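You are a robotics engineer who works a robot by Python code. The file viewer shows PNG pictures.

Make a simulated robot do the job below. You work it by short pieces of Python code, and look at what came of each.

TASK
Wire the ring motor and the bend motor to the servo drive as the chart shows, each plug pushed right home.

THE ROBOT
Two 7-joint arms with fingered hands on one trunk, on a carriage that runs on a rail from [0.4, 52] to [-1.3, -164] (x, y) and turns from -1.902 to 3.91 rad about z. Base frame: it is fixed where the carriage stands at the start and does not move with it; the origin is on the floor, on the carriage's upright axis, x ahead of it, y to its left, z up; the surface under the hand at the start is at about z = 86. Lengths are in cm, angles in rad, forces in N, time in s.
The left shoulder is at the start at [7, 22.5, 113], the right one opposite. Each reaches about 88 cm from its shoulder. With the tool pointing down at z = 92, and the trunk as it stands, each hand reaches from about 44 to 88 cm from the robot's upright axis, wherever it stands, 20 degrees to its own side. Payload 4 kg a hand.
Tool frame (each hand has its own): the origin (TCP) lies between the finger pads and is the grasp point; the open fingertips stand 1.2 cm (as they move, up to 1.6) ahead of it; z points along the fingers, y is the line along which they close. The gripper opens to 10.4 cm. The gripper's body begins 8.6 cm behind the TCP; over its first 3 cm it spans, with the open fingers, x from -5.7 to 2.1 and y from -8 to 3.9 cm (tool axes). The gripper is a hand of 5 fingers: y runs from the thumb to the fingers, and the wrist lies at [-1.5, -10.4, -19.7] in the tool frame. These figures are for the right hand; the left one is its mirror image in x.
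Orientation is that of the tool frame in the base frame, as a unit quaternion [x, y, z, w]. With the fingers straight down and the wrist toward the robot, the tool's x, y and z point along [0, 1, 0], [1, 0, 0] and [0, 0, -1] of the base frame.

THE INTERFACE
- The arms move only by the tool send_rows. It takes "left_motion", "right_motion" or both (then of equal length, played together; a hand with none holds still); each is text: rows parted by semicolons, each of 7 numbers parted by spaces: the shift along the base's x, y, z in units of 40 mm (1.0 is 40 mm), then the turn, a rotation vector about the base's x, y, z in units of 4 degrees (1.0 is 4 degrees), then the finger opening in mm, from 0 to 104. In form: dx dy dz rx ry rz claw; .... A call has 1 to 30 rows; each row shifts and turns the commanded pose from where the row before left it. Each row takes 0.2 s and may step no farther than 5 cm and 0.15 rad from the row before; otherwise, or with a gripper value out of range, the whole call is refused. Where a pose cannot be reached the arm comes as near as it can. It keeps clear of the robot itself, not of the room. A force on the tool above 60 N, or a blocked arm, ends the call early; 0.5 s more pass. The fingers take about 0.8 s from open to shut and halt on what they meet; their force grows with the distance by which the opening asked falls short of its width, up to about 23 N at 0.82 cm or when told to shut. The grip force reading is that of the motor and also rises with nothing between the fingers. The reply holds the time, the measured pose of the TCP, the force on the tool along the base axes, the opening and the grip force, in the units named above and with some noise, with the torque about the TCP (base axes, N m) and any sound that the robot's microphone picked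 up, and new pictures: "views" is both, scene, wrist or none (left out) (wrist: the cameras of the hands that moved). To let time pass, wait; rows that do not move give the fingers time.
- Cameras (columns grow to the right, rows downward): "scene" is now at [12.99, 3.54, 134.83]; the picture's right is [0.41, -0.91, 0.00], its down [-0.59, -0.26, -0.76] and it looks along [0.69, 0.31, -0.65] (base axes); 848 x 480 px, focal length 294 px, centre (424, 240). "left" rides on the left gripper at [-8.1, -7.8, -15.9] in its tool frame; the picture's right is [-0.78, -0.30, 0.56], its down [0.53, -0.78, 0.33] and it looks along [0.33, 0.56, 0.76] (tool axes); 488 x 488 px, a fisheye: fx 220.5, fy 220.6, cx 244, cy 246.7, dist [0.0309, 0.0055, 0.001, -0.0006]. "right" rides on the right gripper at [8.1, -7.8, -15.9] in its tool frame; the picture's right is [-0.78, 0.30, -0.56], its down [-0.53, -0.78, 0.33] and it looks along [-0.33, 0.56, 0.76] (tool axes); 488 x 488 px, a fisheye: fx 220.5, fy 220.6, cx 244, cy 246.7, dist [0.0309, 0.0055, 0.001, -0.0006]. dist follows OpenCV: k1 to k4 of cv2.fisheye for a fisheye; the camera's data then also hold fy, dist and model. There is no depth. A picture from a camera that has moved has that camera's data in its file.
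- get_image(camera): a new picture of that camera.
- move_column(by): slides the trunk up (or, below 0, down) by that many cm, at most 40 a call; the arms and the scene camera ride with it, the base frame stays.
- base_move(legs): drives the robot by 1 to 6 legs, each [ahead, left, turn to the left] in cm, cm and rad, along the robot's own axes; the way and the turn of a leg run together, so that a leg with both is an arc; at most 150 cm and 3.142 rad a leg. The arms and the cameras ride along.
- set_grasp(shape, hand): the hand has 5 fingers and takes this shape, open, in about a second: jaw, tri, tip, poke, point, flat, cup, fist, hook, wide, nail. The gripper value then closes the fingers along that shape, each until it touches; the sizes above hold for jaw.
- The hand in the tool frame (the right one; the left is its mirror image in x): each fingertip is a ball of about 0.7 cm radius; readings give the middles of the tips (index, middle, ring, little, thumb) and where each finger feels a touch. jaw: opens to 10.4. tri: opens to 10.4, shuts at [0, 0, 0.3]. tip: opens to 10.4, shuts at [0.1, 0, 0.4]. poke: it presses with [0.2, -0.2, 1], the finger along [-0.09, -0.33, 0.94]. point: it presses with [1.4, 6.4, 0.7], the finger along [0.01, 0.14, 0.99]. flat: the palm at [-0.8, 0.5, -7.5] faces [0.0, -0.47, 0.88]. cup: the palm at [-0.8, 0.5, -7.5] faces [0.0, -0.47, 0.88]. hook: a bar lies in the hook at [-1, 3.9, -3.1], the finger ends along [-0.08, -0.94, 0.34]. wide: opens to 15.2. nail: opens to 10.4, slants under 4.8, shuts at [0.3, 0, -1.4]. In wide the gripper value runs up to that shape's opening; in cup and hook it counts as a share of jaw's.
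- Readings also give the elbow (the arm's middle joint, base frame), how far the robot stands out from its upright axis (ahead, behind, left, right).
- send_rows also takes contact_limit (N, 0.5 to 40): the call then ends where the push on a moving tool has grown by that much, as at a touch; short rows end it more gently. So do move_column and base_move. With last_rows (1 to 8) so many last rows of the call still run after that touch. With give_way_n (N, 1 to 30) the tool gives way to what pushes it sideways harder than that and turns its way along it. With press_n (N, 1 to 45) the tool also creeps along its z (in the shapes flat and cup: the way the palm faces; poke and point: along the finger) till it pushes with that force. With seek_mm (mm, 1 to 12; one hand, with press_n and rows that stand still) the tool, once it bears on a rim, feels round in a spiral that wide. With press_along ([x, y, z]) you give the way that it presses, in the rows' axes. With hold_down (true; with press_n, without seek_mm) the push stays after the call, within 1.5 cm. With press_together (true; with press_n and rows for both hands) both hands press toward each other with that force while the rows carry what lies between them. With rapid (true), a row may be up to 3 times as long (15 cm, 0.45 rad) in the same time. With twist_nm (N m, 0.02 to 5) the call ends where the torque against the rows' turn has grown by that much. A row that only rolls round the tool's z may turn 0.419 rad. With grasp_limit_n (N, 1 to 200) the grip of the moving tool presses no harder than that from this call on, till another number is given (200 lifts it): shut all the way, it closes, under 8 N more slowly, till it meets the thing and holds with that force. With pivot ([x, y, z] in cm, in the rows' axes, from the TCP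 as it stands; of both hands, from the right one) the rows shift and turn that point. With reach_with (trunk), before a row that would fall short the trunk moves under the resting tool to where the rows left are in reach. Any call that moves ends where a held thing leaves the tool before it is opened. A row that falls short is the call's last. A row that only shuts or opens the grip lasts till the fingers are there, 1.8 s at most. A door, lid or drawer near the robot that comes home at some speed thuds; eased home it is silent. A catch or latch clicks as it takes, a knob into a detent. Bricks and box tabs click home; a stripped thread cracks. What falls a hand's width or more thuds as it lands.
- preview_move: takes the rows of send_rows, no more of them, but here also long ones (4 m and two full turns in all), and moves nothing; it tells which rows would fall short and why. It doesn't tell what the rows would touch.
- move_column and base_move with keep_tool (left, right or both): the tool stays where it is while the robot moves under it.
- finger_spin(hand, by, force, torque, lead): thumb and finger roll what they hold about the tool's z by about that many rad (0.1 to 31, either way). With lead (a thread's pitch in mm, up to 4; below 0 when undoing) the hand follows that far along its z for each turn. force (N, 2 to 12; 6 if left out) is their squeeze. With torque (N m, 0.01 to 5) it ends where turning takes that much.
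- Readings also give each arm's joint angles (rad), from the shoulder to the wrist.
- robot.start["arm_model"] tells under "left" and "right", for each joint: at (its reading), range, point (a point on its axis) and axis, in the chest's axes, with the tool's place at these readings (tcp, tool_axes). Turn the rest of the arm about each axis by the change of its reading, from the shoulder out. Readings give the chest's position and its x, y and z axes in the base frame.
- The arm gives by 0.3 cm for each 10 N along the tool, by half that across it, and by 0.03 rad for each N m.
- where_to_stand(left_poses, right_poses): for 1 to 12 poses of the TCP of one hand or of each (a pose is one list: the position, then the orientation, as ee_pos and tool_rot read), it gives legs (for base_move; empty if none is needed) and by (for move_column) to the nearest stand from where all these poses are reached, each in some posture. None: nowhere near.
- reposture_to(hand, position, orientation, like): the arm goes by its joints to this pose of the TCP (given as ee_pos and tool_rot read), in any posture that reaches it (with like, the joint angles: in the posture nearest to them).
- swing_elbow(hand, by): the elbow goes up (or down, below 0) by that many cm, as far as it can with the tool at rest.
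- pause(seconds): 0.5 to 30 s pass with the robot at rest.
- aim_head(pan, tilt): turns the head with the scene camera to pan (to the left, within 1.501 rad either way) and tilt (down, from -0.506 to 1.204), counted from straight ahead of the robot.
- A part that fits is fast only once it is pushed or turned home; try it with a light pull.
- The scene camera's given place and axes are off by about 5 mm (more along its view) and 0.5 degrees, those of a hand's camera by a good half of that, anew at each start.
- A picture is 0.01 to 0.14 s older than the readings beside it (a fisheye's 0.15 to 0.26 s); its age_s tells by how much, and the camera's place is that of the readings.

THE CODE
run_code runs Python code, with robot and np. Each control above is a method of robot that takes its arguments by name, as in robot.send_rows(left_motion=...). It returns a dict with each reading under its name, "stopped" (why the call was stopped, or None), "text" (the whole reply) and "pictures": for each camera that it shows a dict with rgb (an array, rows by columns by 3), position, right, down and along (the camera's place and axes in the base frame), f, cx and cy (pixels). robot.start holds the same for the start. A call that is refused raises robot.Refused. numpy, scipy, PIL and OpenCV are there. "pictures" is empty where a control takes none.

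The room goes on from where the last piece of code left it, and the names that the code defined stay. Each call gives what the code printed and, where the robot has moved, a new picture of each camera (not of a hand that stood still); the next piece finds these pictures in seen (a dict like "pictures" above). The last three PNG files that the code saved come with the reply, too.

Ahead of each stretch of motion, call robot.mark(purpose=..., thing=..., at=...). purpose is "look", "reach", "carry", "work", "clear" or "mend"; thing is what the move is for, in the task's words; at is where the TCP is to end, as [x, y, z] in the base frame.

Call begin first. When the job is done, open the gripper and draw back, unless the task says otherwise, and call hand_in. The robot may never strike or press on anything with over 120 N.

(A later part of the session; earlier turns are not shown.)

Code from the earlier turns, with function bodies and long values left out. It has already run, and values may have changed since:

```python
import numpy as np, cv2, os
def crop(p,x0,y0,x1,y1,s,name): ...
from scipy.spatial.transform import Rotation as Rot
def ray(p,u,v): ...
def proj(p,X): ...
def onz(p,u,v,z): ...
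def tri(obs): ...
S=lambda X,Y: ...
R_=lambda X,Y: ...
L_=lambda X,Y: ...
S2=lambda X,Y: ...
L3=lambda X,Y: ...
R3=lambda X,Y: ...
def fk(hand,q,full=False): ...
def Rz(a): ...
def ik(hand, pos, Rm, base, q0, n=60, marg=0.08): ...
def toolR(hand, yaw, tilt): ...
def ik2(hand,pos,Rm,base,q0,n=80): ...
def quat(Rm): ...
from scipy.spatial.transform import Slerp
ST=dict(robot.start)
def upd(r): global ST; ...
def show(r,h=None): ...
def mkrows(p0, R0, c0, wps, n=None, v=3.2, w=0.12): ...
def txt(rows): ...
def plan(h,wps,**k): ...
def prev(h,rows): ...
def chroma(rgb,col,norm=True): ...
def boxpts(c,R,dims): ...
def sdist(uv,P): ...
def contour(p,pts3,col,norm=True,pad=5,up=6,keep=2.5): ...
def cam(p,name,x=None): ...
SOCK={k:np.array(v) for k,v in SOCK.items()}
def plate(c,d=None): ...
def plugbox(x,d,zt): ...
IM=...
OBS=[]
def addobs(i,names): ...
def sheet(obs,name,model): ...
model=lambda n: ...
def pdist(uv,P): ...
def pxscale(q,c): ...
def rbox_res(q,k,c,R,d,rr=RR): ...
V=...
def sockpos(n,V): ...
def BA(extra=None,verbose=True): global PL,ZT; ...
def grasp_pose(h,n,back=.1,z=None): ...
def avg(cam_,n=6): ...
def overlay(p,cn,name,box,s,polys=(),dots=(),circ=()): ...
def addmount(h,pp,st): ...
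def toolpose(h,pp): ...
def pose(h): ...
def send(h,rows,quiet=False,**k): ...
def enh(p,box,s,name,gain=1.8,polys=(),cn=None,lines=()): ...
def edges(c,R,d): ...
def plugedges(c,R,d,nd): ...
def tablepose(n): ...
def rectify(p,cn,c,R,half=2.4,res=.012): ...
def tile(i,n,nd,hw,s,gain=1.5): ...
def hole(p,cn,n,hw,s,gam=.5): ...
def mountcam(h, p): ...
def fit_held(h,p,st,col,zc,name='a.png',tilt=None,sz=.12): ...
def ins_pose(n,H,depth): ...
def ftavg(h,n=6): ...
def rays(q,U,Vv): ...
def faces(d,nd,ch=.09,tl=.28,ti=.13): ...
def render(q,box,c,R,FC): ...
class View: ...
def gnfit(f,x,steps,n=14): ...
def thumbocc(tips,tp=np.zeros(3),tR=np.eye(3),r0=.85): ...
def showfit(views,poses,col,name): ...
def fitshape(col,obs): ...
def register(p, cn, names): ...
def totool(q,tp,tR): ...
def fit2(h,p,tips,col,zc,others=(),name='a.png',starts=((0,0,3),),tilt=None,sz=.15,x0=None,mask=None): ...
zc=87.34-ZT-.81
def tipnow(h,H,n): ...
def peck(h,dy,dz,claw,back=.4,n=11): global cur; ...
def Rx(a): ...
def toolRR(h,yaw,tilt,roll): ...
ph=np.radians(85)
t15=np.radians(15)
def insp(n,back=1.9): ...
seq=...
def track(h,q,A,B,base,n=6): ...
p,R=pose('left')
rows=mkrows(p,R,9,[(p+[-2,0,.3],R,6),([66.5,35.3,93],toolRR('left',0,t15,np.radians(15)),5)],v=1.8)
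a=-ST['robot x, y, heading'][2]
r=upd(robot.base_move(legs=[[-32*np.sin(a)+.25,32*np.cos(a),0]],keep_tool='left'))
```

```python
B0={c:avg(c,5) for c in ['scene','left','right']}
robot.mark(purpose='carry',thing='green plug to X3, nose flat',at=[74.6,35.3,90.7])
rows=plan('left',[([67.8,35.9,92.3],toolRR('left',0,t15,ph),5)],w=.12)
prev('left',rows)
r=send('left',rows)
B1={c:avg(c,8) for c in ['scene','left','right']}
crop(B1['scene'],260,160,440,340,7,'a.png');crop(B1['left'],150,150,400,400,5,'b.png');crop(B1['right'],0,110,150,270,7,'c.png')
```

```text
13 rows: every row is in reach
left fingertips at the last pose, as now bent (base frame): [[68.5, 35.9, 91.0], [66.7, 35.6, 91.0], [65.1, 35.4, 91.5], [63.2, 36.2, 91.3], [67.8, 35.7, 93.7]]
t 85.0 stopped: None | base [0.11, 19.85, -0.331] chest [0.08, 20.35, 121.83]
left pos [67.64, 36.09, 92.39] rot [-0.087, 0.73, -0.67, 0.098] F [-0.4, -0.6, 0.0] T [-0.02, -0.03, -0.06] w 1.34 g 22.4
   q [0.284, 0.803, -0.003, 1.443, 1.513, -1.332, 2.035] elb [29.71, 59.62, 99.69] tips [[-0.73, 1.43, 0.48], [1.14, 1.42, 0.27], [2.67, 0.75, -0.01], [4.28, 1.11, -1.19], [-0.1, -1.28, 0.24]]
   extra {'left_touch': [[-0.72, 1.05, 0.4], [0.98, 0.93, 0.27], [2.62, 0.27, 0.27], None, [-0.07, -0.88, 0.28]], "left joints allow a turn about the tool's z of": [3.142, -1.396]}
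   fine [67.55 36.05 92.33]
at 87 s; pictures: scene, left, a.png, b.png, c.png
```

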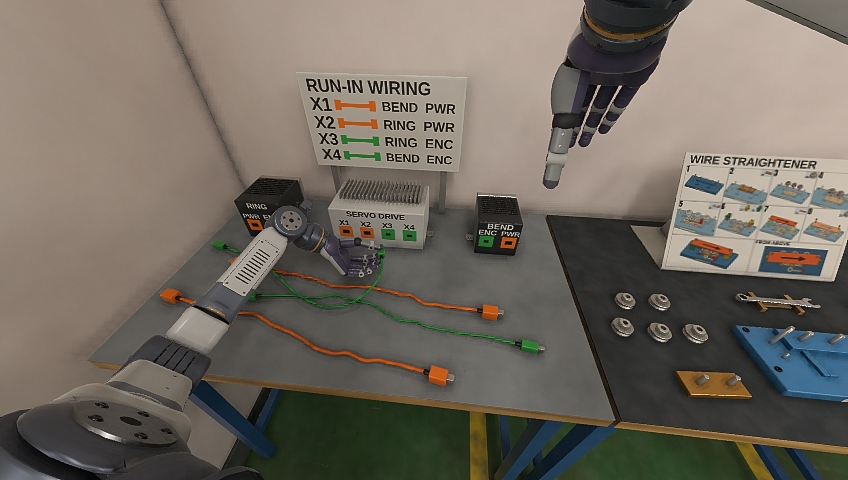

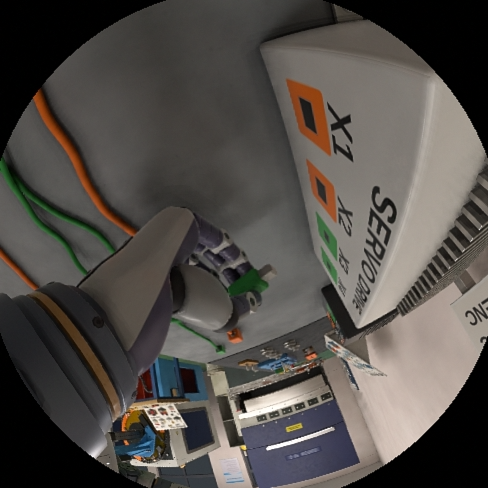

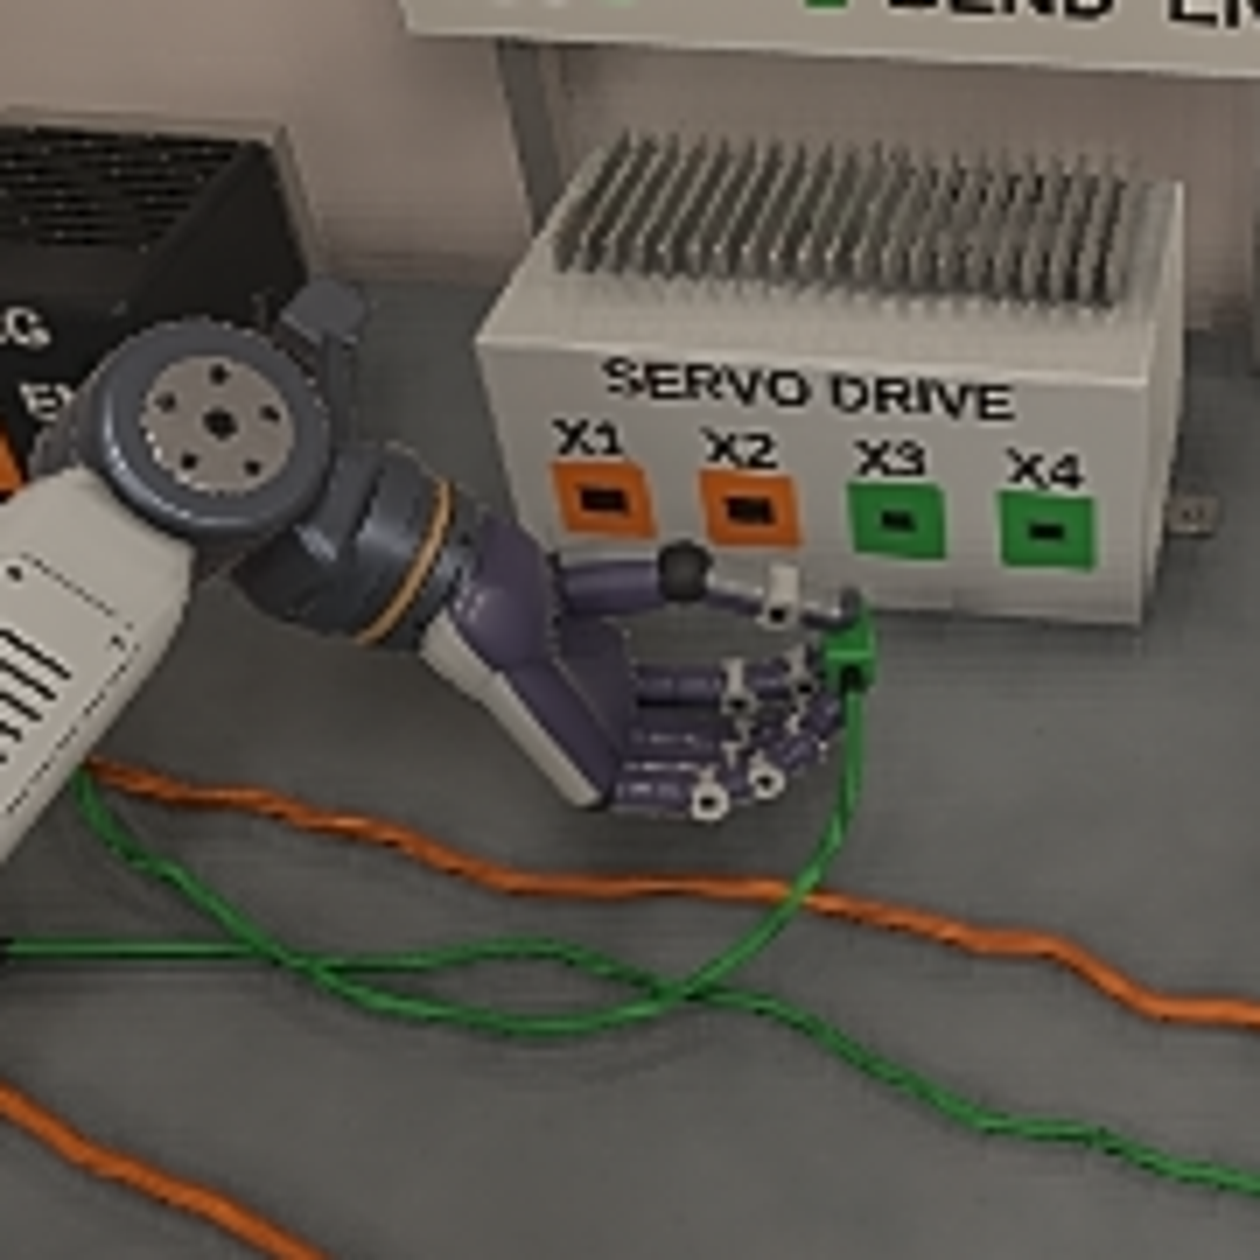

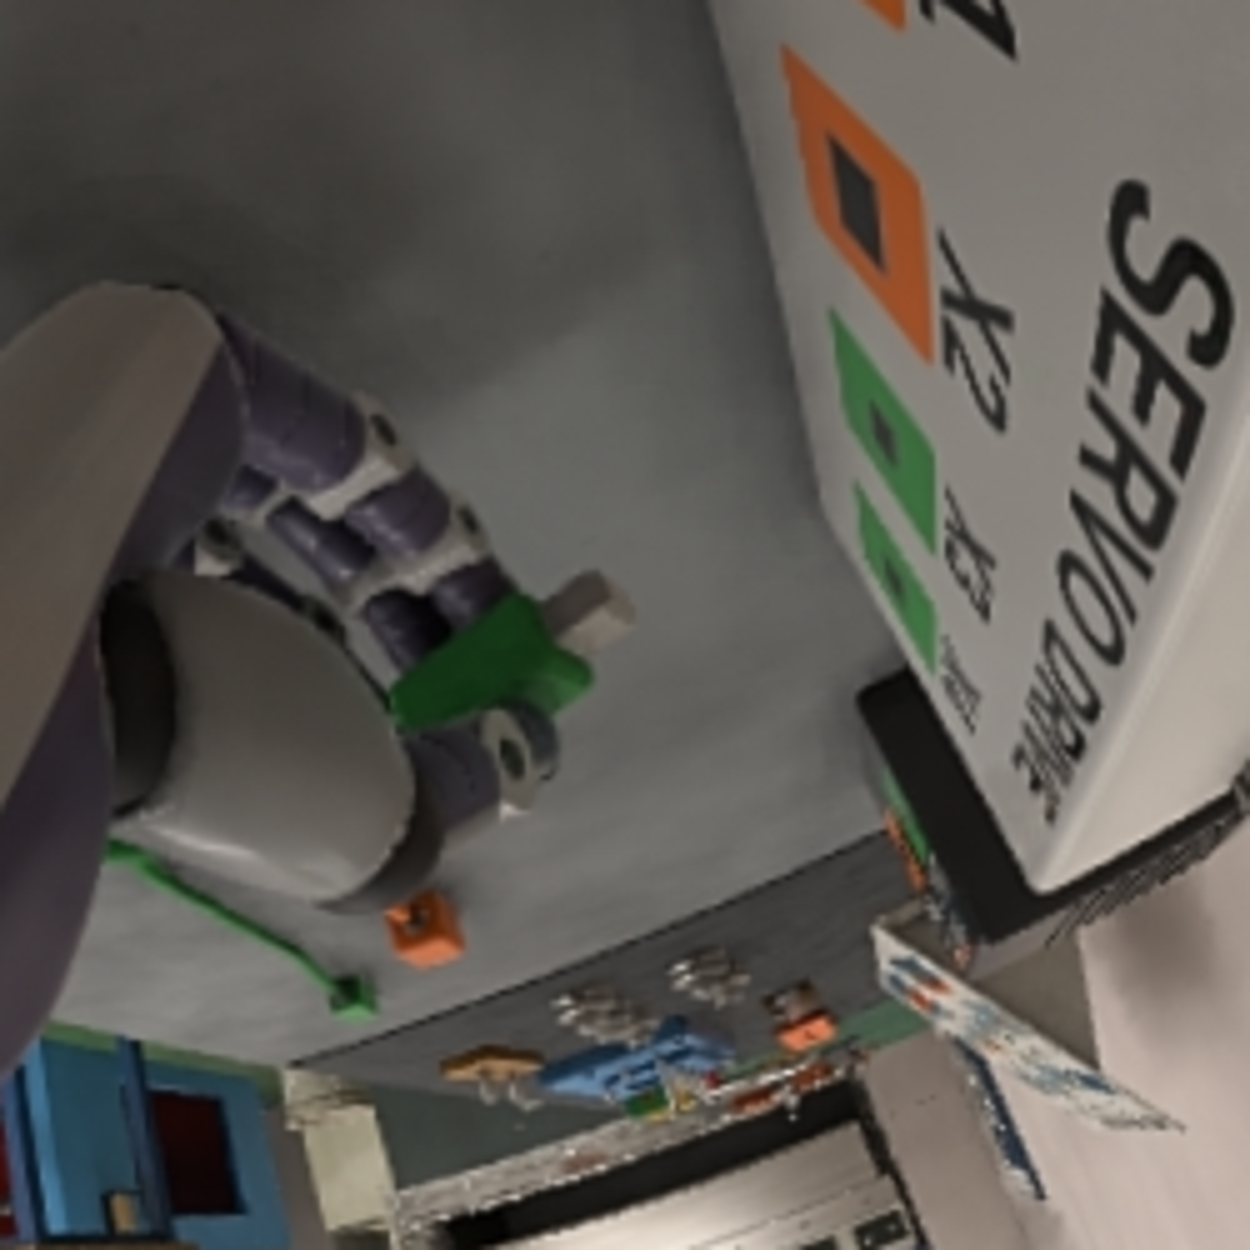

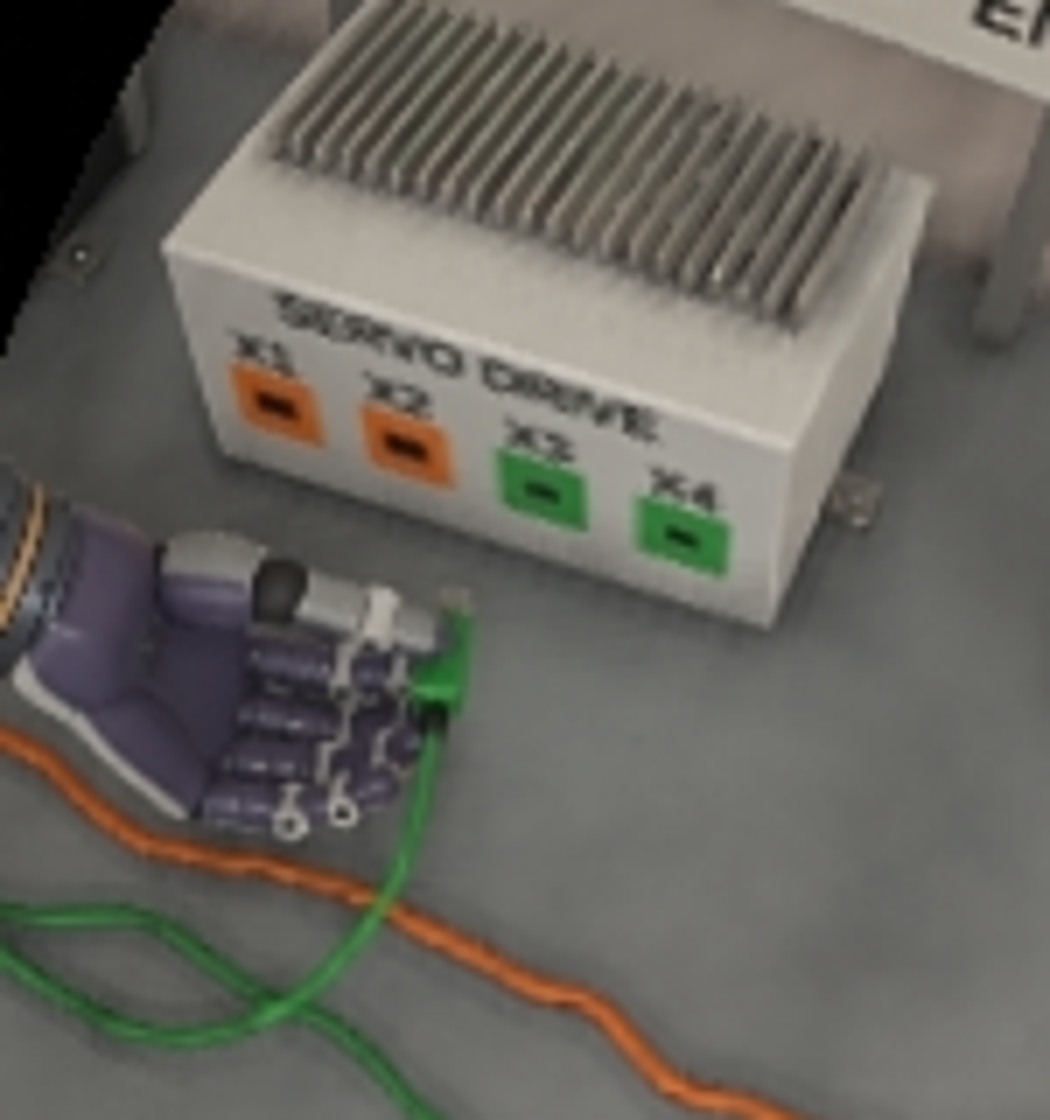

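```python
IM['l6']=('left',B0['left']);addobs('l6','X1 X2 X3 X4')
IM['l7']=('left',B1['left']);addobs('l7','X1 X2 X3')
IM['s6']=('scene',B0['scene']);addobs('s6','RP RE BE BP X4 o1R g2R o2R')
IM['s7']=('scene',B1['scene']);addobs('s7','X1 X2 X3 X4 BE BP o1R g2R o2R')
IM['r7']=('right',B1['right']);addobs('r7','X1 X2 X3 X4 BE BP o1R g2R o2R')
BA()
sheet([o for o in OBS if o[0] in('l6','l7','s6','s7','r7')],'c.png',model)
cI=lambda i:cam(IM[i][1],IM[i][0],V[IM[i][0]]+V['n'+i])
H=fit2('left',B1['left'],ST['left_fingertips'],'g',zc,others=[cI('s7'),cI('r7')],name='b.png',starts=[(-3,-7,5)])
print(V['nl7'],V['nl6'])
s_=lambda X,Y:(cI('s7'),260+X/7,160+Y/7);r_=lambda X,Y:(cI('r7'),X/7,110+Y/7)
tp,tR=toolpose('left',B1['left'])
for nm,o in dict(pip=[s_(709,801),r_(291,822)],dip=[s_(765,780),r_(341,808)],mcp=[s_(597,803),r_(186,815)],tl=[s_(477,341),r_(163,245)],tr=[s_(1146,379),r_(789,442)],finR=[s_(1110,308),r_(795,328)],finL=[s_(560,272),r_(278,162)]).items():
    X,e=tri(o);print(nm,X,e,'tool',tR.T@(X-tp))
```

```text
it 4 cost 942.0829634340411 5414
D [76.567, 38.26, 90.851, -0.008] +- [0.049, 0.034, 0.038, 0.001]
B [76.25, 5.2, 90.799, -0.012] +- [0.046, 0.044, 0.045, 0.003]
R [76.777, 71.235, 90.946, -0.002] +- [0.175, 0.183, 0.136, 0.006]
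pitch [1.003] +- [0.002]
PL [3.763, 3.693] +- [0.016, 0.021]
g [3.211, 1.738, 1.538] +- [0.024, 0.024, 0.039]
o [3.37, 2.385, 2.205] +- [0.019, 0.02, 0.038]
zt [85.945] +- [0.041]
scene [0.148, 0.369, 0.77, 0.25, 0.016, -0.315] +- [0.086, 0.114, 0.083, 0.08, 0.063, 0.057]
bscene [0.091] +- [0.03]
left [0.199, -0.12, -0.225, -0.134, 0.059, 0.137] +- [0.046, 0.037, 0.046, 0.052, 0.047, 0.065]
bleft [0.284] +- [0.036]
right [0.032, 0.166, 0.479, 0.246, 0.095, 0.039] +- [0.098, 0.112, 0.081, 0.103, 0.098, 0.077]
bright [0.273] +- [0.032]
g1R [68.752, 10.191, -1.535] +- [0.038, 0.041, 0.012]
o1R [55.723, 8.154, -1.664] +- [0.034, 0.036, 0.009]
g2R [48.16, 0.593, -1.738] +- [0.04, 0.039, 0.013]
o2R [40.179, 19.027, -1.772] +- [0.033, 0.038, 0.013]
g2L [54.982, 65.184, 1.713] +- [0.065, 0.074, 0.028]
o2L [52.913, 83.183, 1.34] +- [0.083, 0.105, 0.024]
o1L [65.01, 73.162, 1.617] +- [0.076, 0.084, 0.027]
x [-0.09  0.15 -0.1  -4.77 -9.18  4.72] +- [0.02 0.02 0.02 0.98 0.73 0.6 ] cost 154.5 centre [ 0.11  0.22 -0.77] tip [ 3.01  0.48 -0.31]
[ 0.06 -0.05 -0.03  0.02  0.05 -0.02] [-0.06  0.04  0.04 -0.03 -0.05  0.01]
pip [61.42 39.03 90.22] [array([0., 0.]), array([-0., -0.])] tool [ 5.19  2.32 -4.29]
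dip [62.3  37.27 90.56] [array([-0.1, -0.1]), array([0.1, 0.1])] tool [ 4.78  1.84 -2.39]
mcp [60.27 42.55 90.98] [array([-0.1, -0. ]), array([0.1, 0. ])] tool [ 5.37  1.86 -8.04]
tl [76.75 51.05 98.22] [array([-0.1, -0.1]), array([0.1, 0.1])] tool [-12.92  -4.57 -12.55]
tr [76.59 25.41 98.42] [array([-0.3, -0.1]), array([0.3, 0.2])] tool [-6.16 -6.95 12.08]
finR [81.94 27.29 97.91] [array([-0.1, -0. ]), array([0., 0.])] tool [-11.81  -6.26  11.7 ]
finL [81.94 49.38 98.08] [array([0.3, 0.2]), array([-0.3, -0.2])] tool [-17.49  -4.55  -9.58]
at 87 s; pictures: c.png, b.png
```

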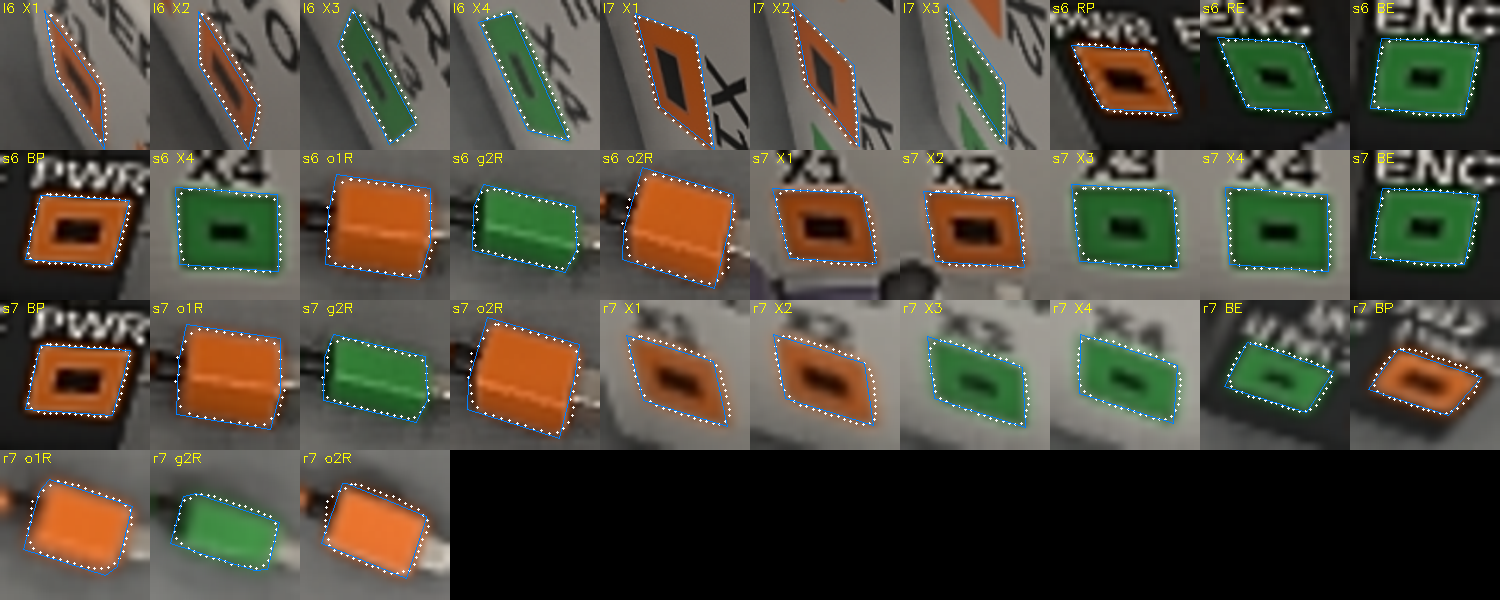

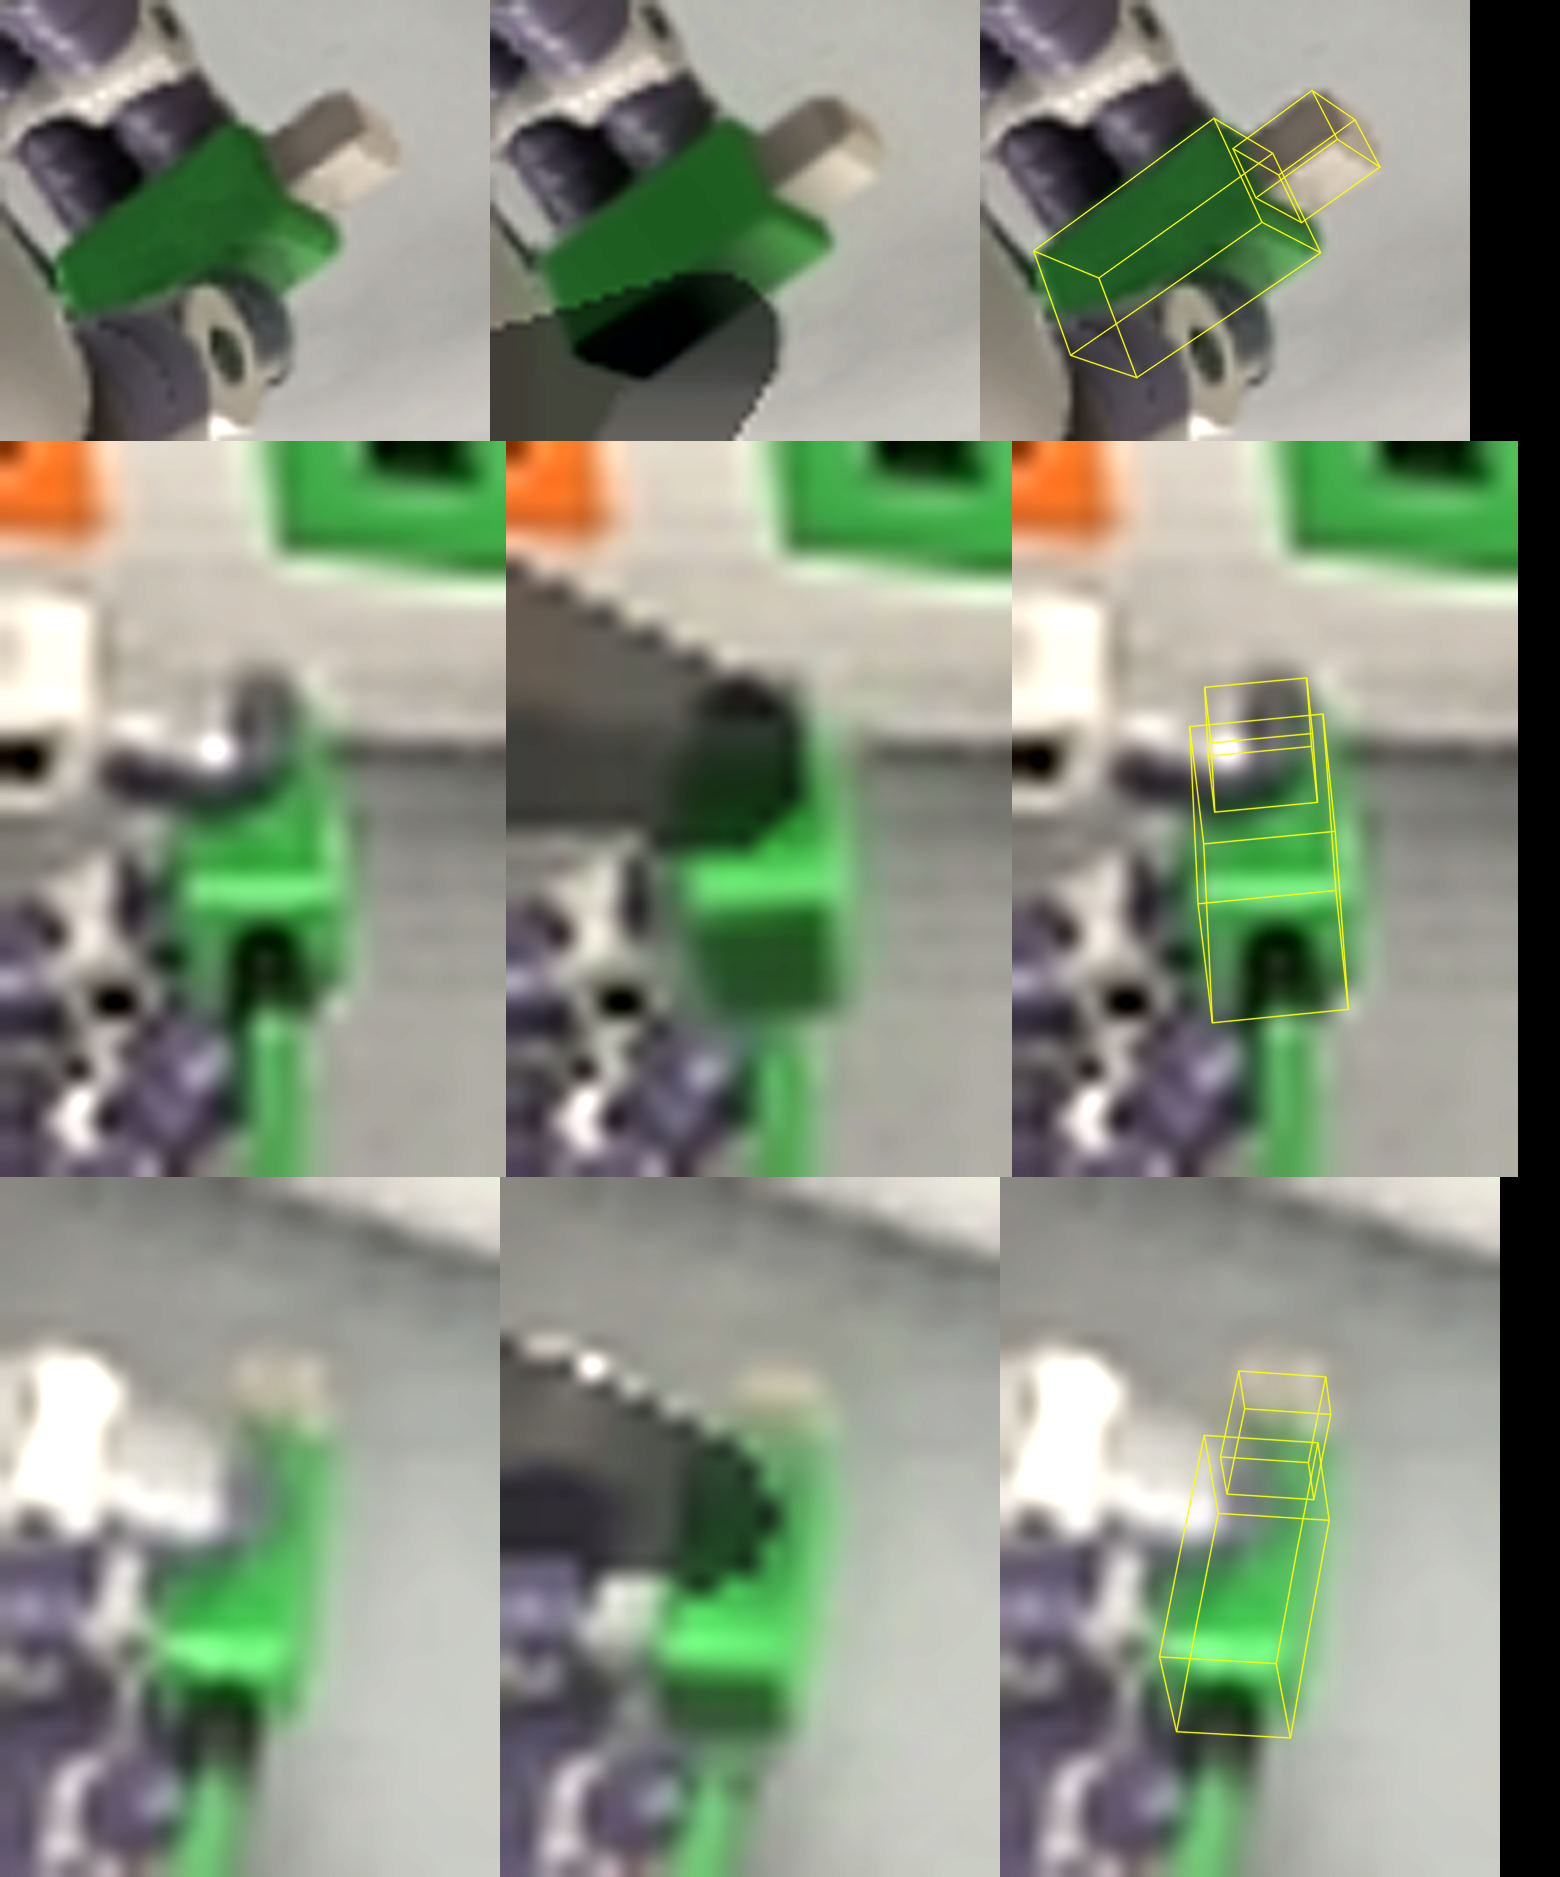

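```python
def regtool(h,i):
    cn,p=IM[i];q=cI(i);m=mountcam(h,p)
    Mq=np.array([q['right'],q['down'],q['along']]).T;Mm=np.array([m['right'],m['down'],m['along']]).T
    R=Mq@Mm.T;return q['position']-R@m['position'],R
def ins_poseR(h,n,H,depth,swing=0.,droll=0.):
    c,Rp,tip=H;s,Rs=sockpos(n,V);sg=1 if h=='left' else -1
    Rt=Rs@Rz(sg*swing)@Rx(-sg*(np.pi/2+droll))@Rp.T
    return s+Rs[:,0]*depth-Rt@tip,Rt
def camat(h,p,R): return p+R@np.array([-8.1 if h=='left' else 8.1,-7.8,-15.9])
p,R=regtool('left','l7');print(p,pose('left')[0],ST['left_ee_pos'])
sw=np.radians(3)
p1,R1=ins_poseR('left','X3',H,-2.5,sw);p2,R2=ins_poseR('left','X3',H,-.55,sw);print(p2,camat('left',p2,R2),camat('left',*ins_poseR('left','X3',H,1.28,np.radians(9))))
rows=mkrows(p,R,5,[(p1,R1,5),(p2,R2,5)],v=1.2,w=.07)
prev('left',rows)
r=send('left',rows);print(tipnow('left',H,'X3'))
robot.mark(purpose='work',thing='green plug into X3',at=ins_poseR('left','X3',H,1.28,sw)[0].tolist())
r=send('left',[[.13/4,0,0,0,0,0,5]]*10,contact_limit=4);print(tipnow('left',H,'X3'))
B2={c:avg(c,5) for c in ['scene','left','right']}
crop(B2['scene'],290,160,440,290,8,'a.png');crop(B2['left'],170,170,370,370,5,'b.png');crop(B2['right'],0,110,130,230,8,'c.png')
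```

```text
[67.63 36.07 92.31] [67.54 36.04 92.32] [67.64, 36.09, 92.39]
[73.   35.88 91.13] [ 79.42  51.52 100.79] [ 79.53  51.78 100.79]
7 rows: every row is in reach
left fingertips at the last pose, as now bent (base frame): [[73.7, 35.6, 89.8], [72.2, 35.6, 89.7], [70.4, 35.8, 90.3], [68.8, 36.9, 89.9], [73.1, 35.5, 92.5]]
t 88.5 stopped: None | base [0.11, 19.85, -0.331] chest [0.09, 20.34, 121.82]
left pos [73.1, 35.87, 91.25] rot [0.009, 0.734, -0.677, 0.047] F [0.7, -0.8, 0.0] T [-0.03, -0.02, -0.02] w 1.33 g 22.1
   q [0.661, 0.712, -0.171, 0.944, 1.497, -1.492, 1.62] elb [37.41, 54.66, 102.19] tips [[-0.48, 1.52, 0.33], [1.07, 1.4, 0.32], [2.68, 0.68, 0.07], [4.28, 1.11, -1.19], [-0.1, -1.28, 0.24]]
   extra {'left_touch': [[-0.41, 1.17, 0.42], [1.0, 0.9, 0.31], [2.57, 0.17, 0.31], None, [-0.1, -0.82, 0.17]], "left joints allow a turn about the tool's z of": [2.269, -0.524]}
   fine [73.16 35.77 91.27]
(array([-0.4 , -0.11,  0.11]), array([-89.73,   0.44,   2.34]))
t 90.7 stopped: stopped in row 9 (left hand): the force on the tool changed by as much as was asked; the commanded pose now lies on the row's line, as far along as the tool got | base [0.11, 19.85, -0.331] chest [0.06, 20.34, 121.83]
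left pos [73.87, 35.87, 91.18] rot [0.011, 0.735, -0.676, 0.047] F [0.6, 0.4, 0.3] T [0.03, 0.0, -0.02] w 1.3 g 21.7
   q [0.698, 0.7, -0.182, 0.89, 1.485, -1.496, 1.595] elb [38.45, 53.93, 103.1] tips [[-0.48, 1.52, 0.33], [1.16, 1.42, 0.31], [2.79, 0.68, -0.02], [4.28, 1.11, -1.19], [-0.09, -1.3, 0.18]]
   extra {'left_touch': [[-0.51, 1.13, 0.44], [1.08, 0.91, 0.27], [2.69, 0.2, 0.31], None, [-0.16, -0.8, 0.17]], "left joints allow a turn about the tool's z of": [2.094, -0.349], 'stopped in row 9 (left hand)': "the force on the tool changed by as much as was asked; the commanded pose now lies on the row's line, as far along as the tool got"}
   fine [73.8  35.87 91.07]
(array([ 0.24, -0.01, -0.09]), array([-89.69,   0.4 ,   2.39]))
at 91 s; pictures: scene, left, a.png, b.png, c.png
```

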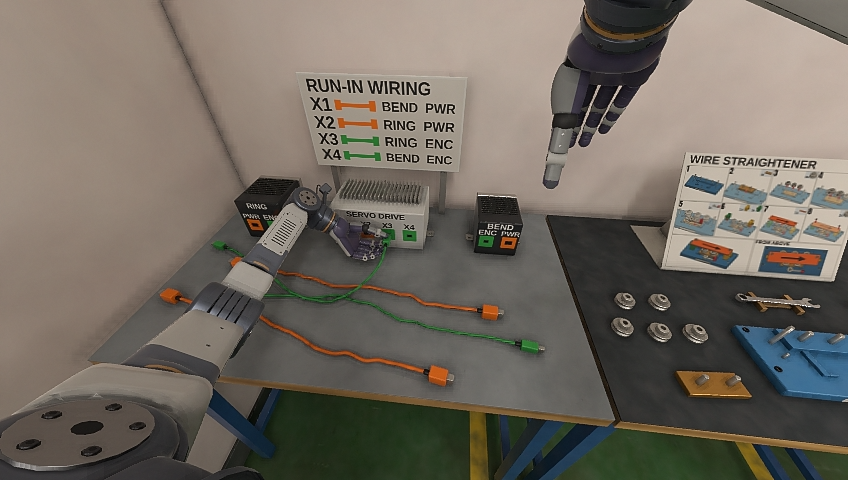

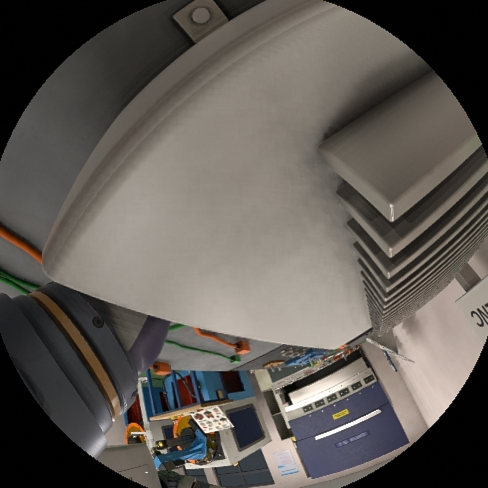

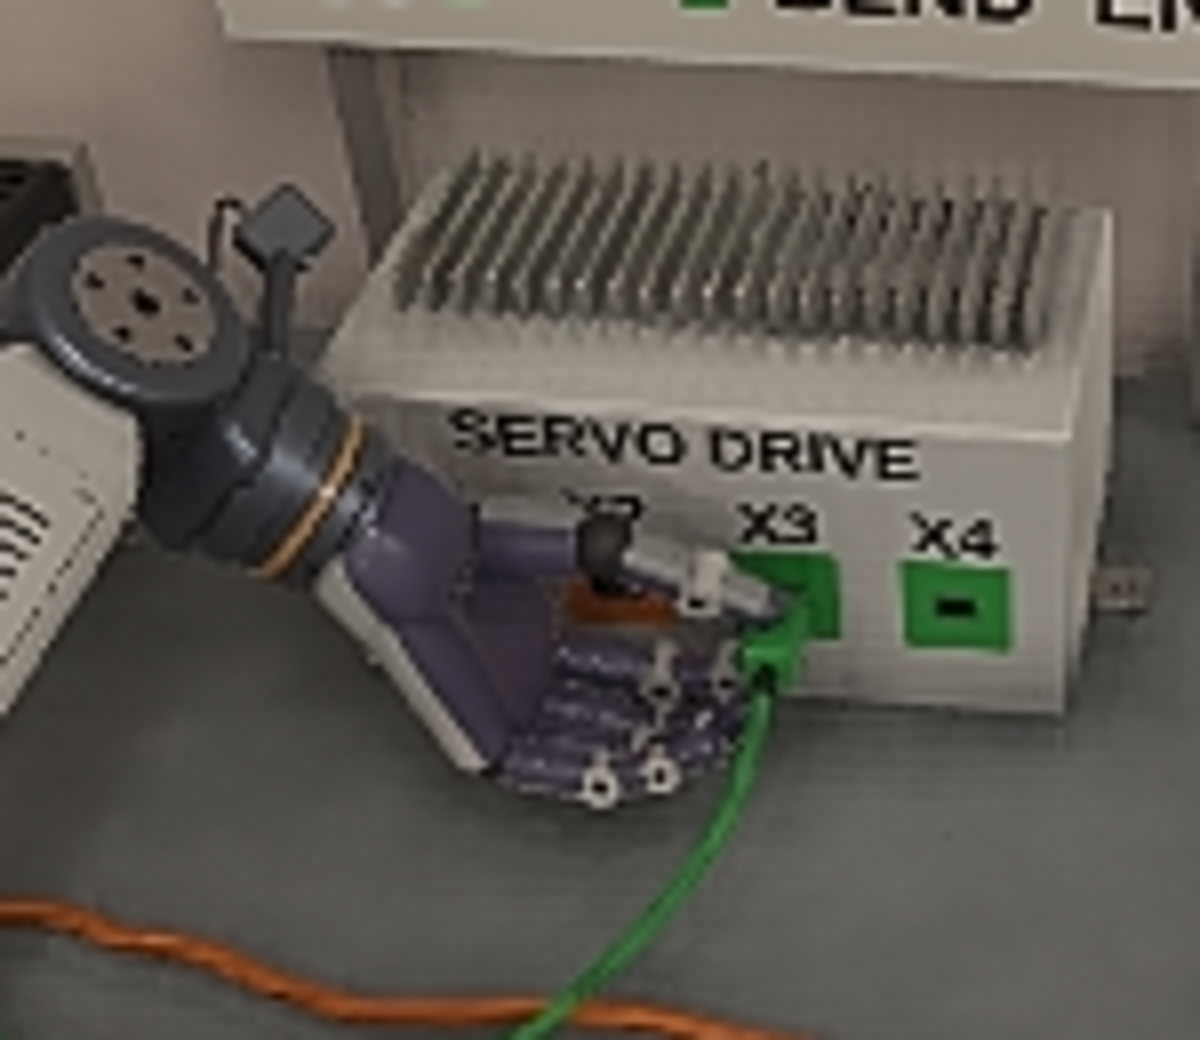

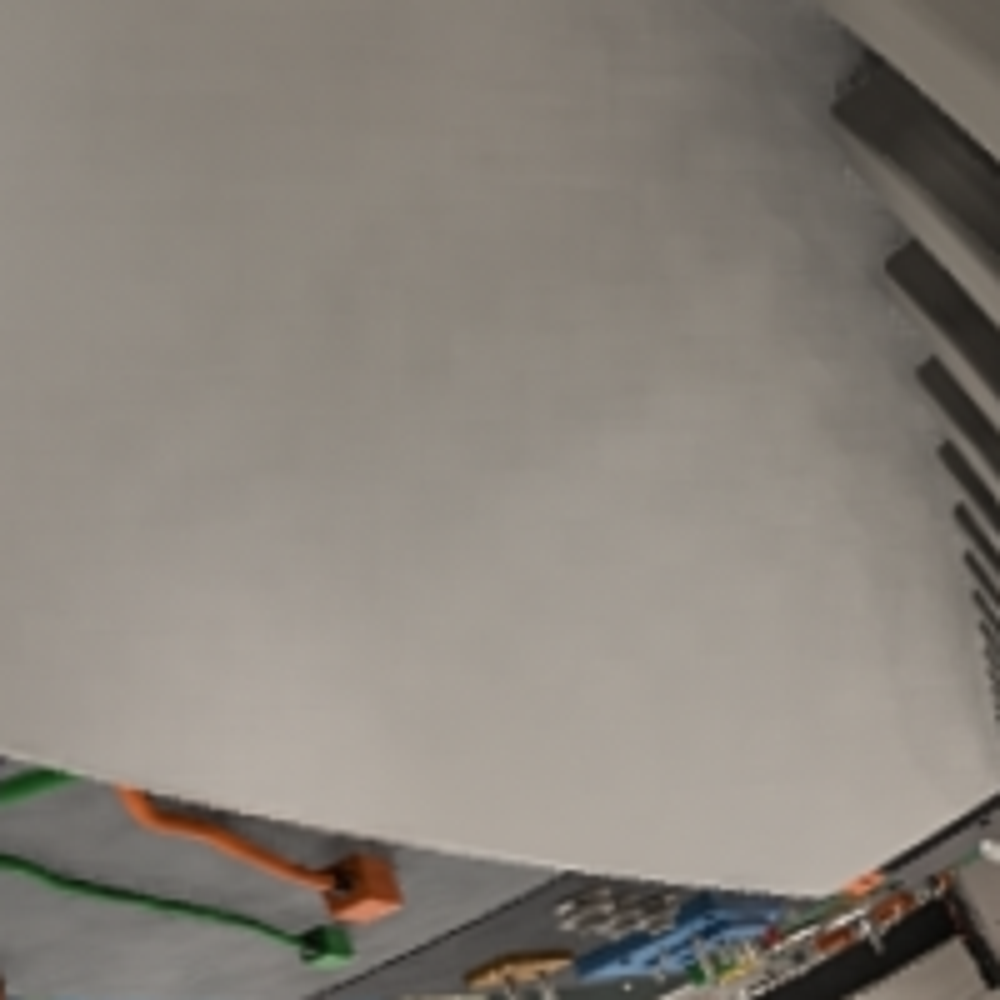

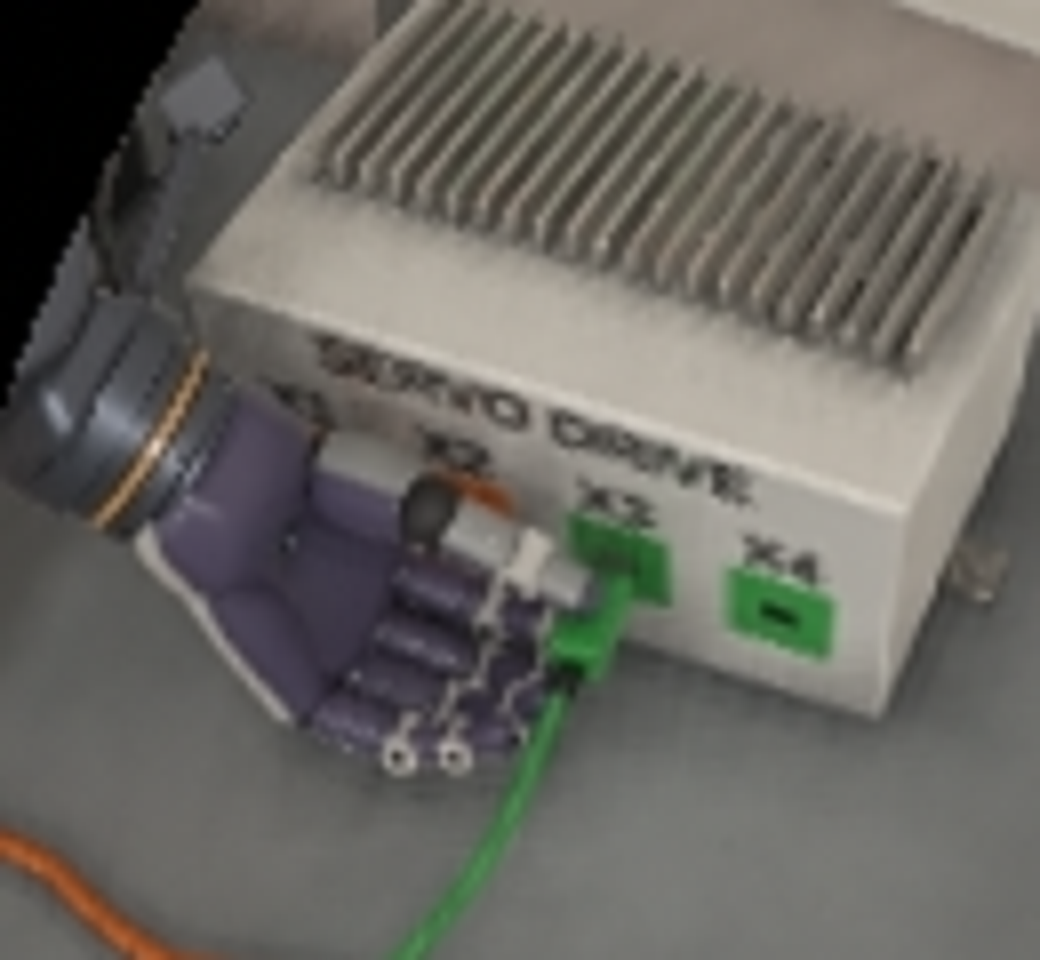

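```python
r=send('left',[[0,0,0,0,0,0,5]]*6,press_n=12,press_along=[1,-0.008,0]);print(tipnow('left',H,'X3'))
B3={c:avg(c,5) for c in ['scene','right']}
crop(B3['scene'],340,200,430,280,12,'a.png');crop(B3['right'],30,150,120,230,12,'c.png')
```

```text
t 92.2 stopped: None | base [0.11, 19.85, -0.331] chest [0.05, 20.16, 121.82]
left pos [74.24, 35.84, 91.02] rot [0.009, 0.736, -0.676, 0.044] F [-9.5, -0.7, -3.4] T [-0.01, 0.05, -0.08] w 1.3 g 21.7
   q [0.735, 0.689, -0.195, 0.833, 1.473, -1.506, 1.573] elb [38.9, 53.44, 103.23] tips [[-0.7, 1.49, 0.41], [1.21, 1.37, 0.44], [2.81, 0.93, 0.09], [4.28, 1.11, -1.19], [-0.01, -1.17, 0.16]]
   extra {'left_mean force': [-5.5, -0.3, -2.2], 'left_touch': [[-0.68, 1.02, 0.36], [1.08, 0.93, 0.27], [2.85, 0.43, 0.35], None, [0.04, -0.84, 0.13]], 'right_mean force': [0.19, -0.22, 0.04], "left joints allow a turn about the tool's z of": [2.094, -0.349]}
   fine [74.19 35.86 91.06]
(array([ 0.63, -0.04, -0.12]), array([-89.55,   0.74,   2.08]))
at 92 s; pictures: scene, left, a.png, c.png
```

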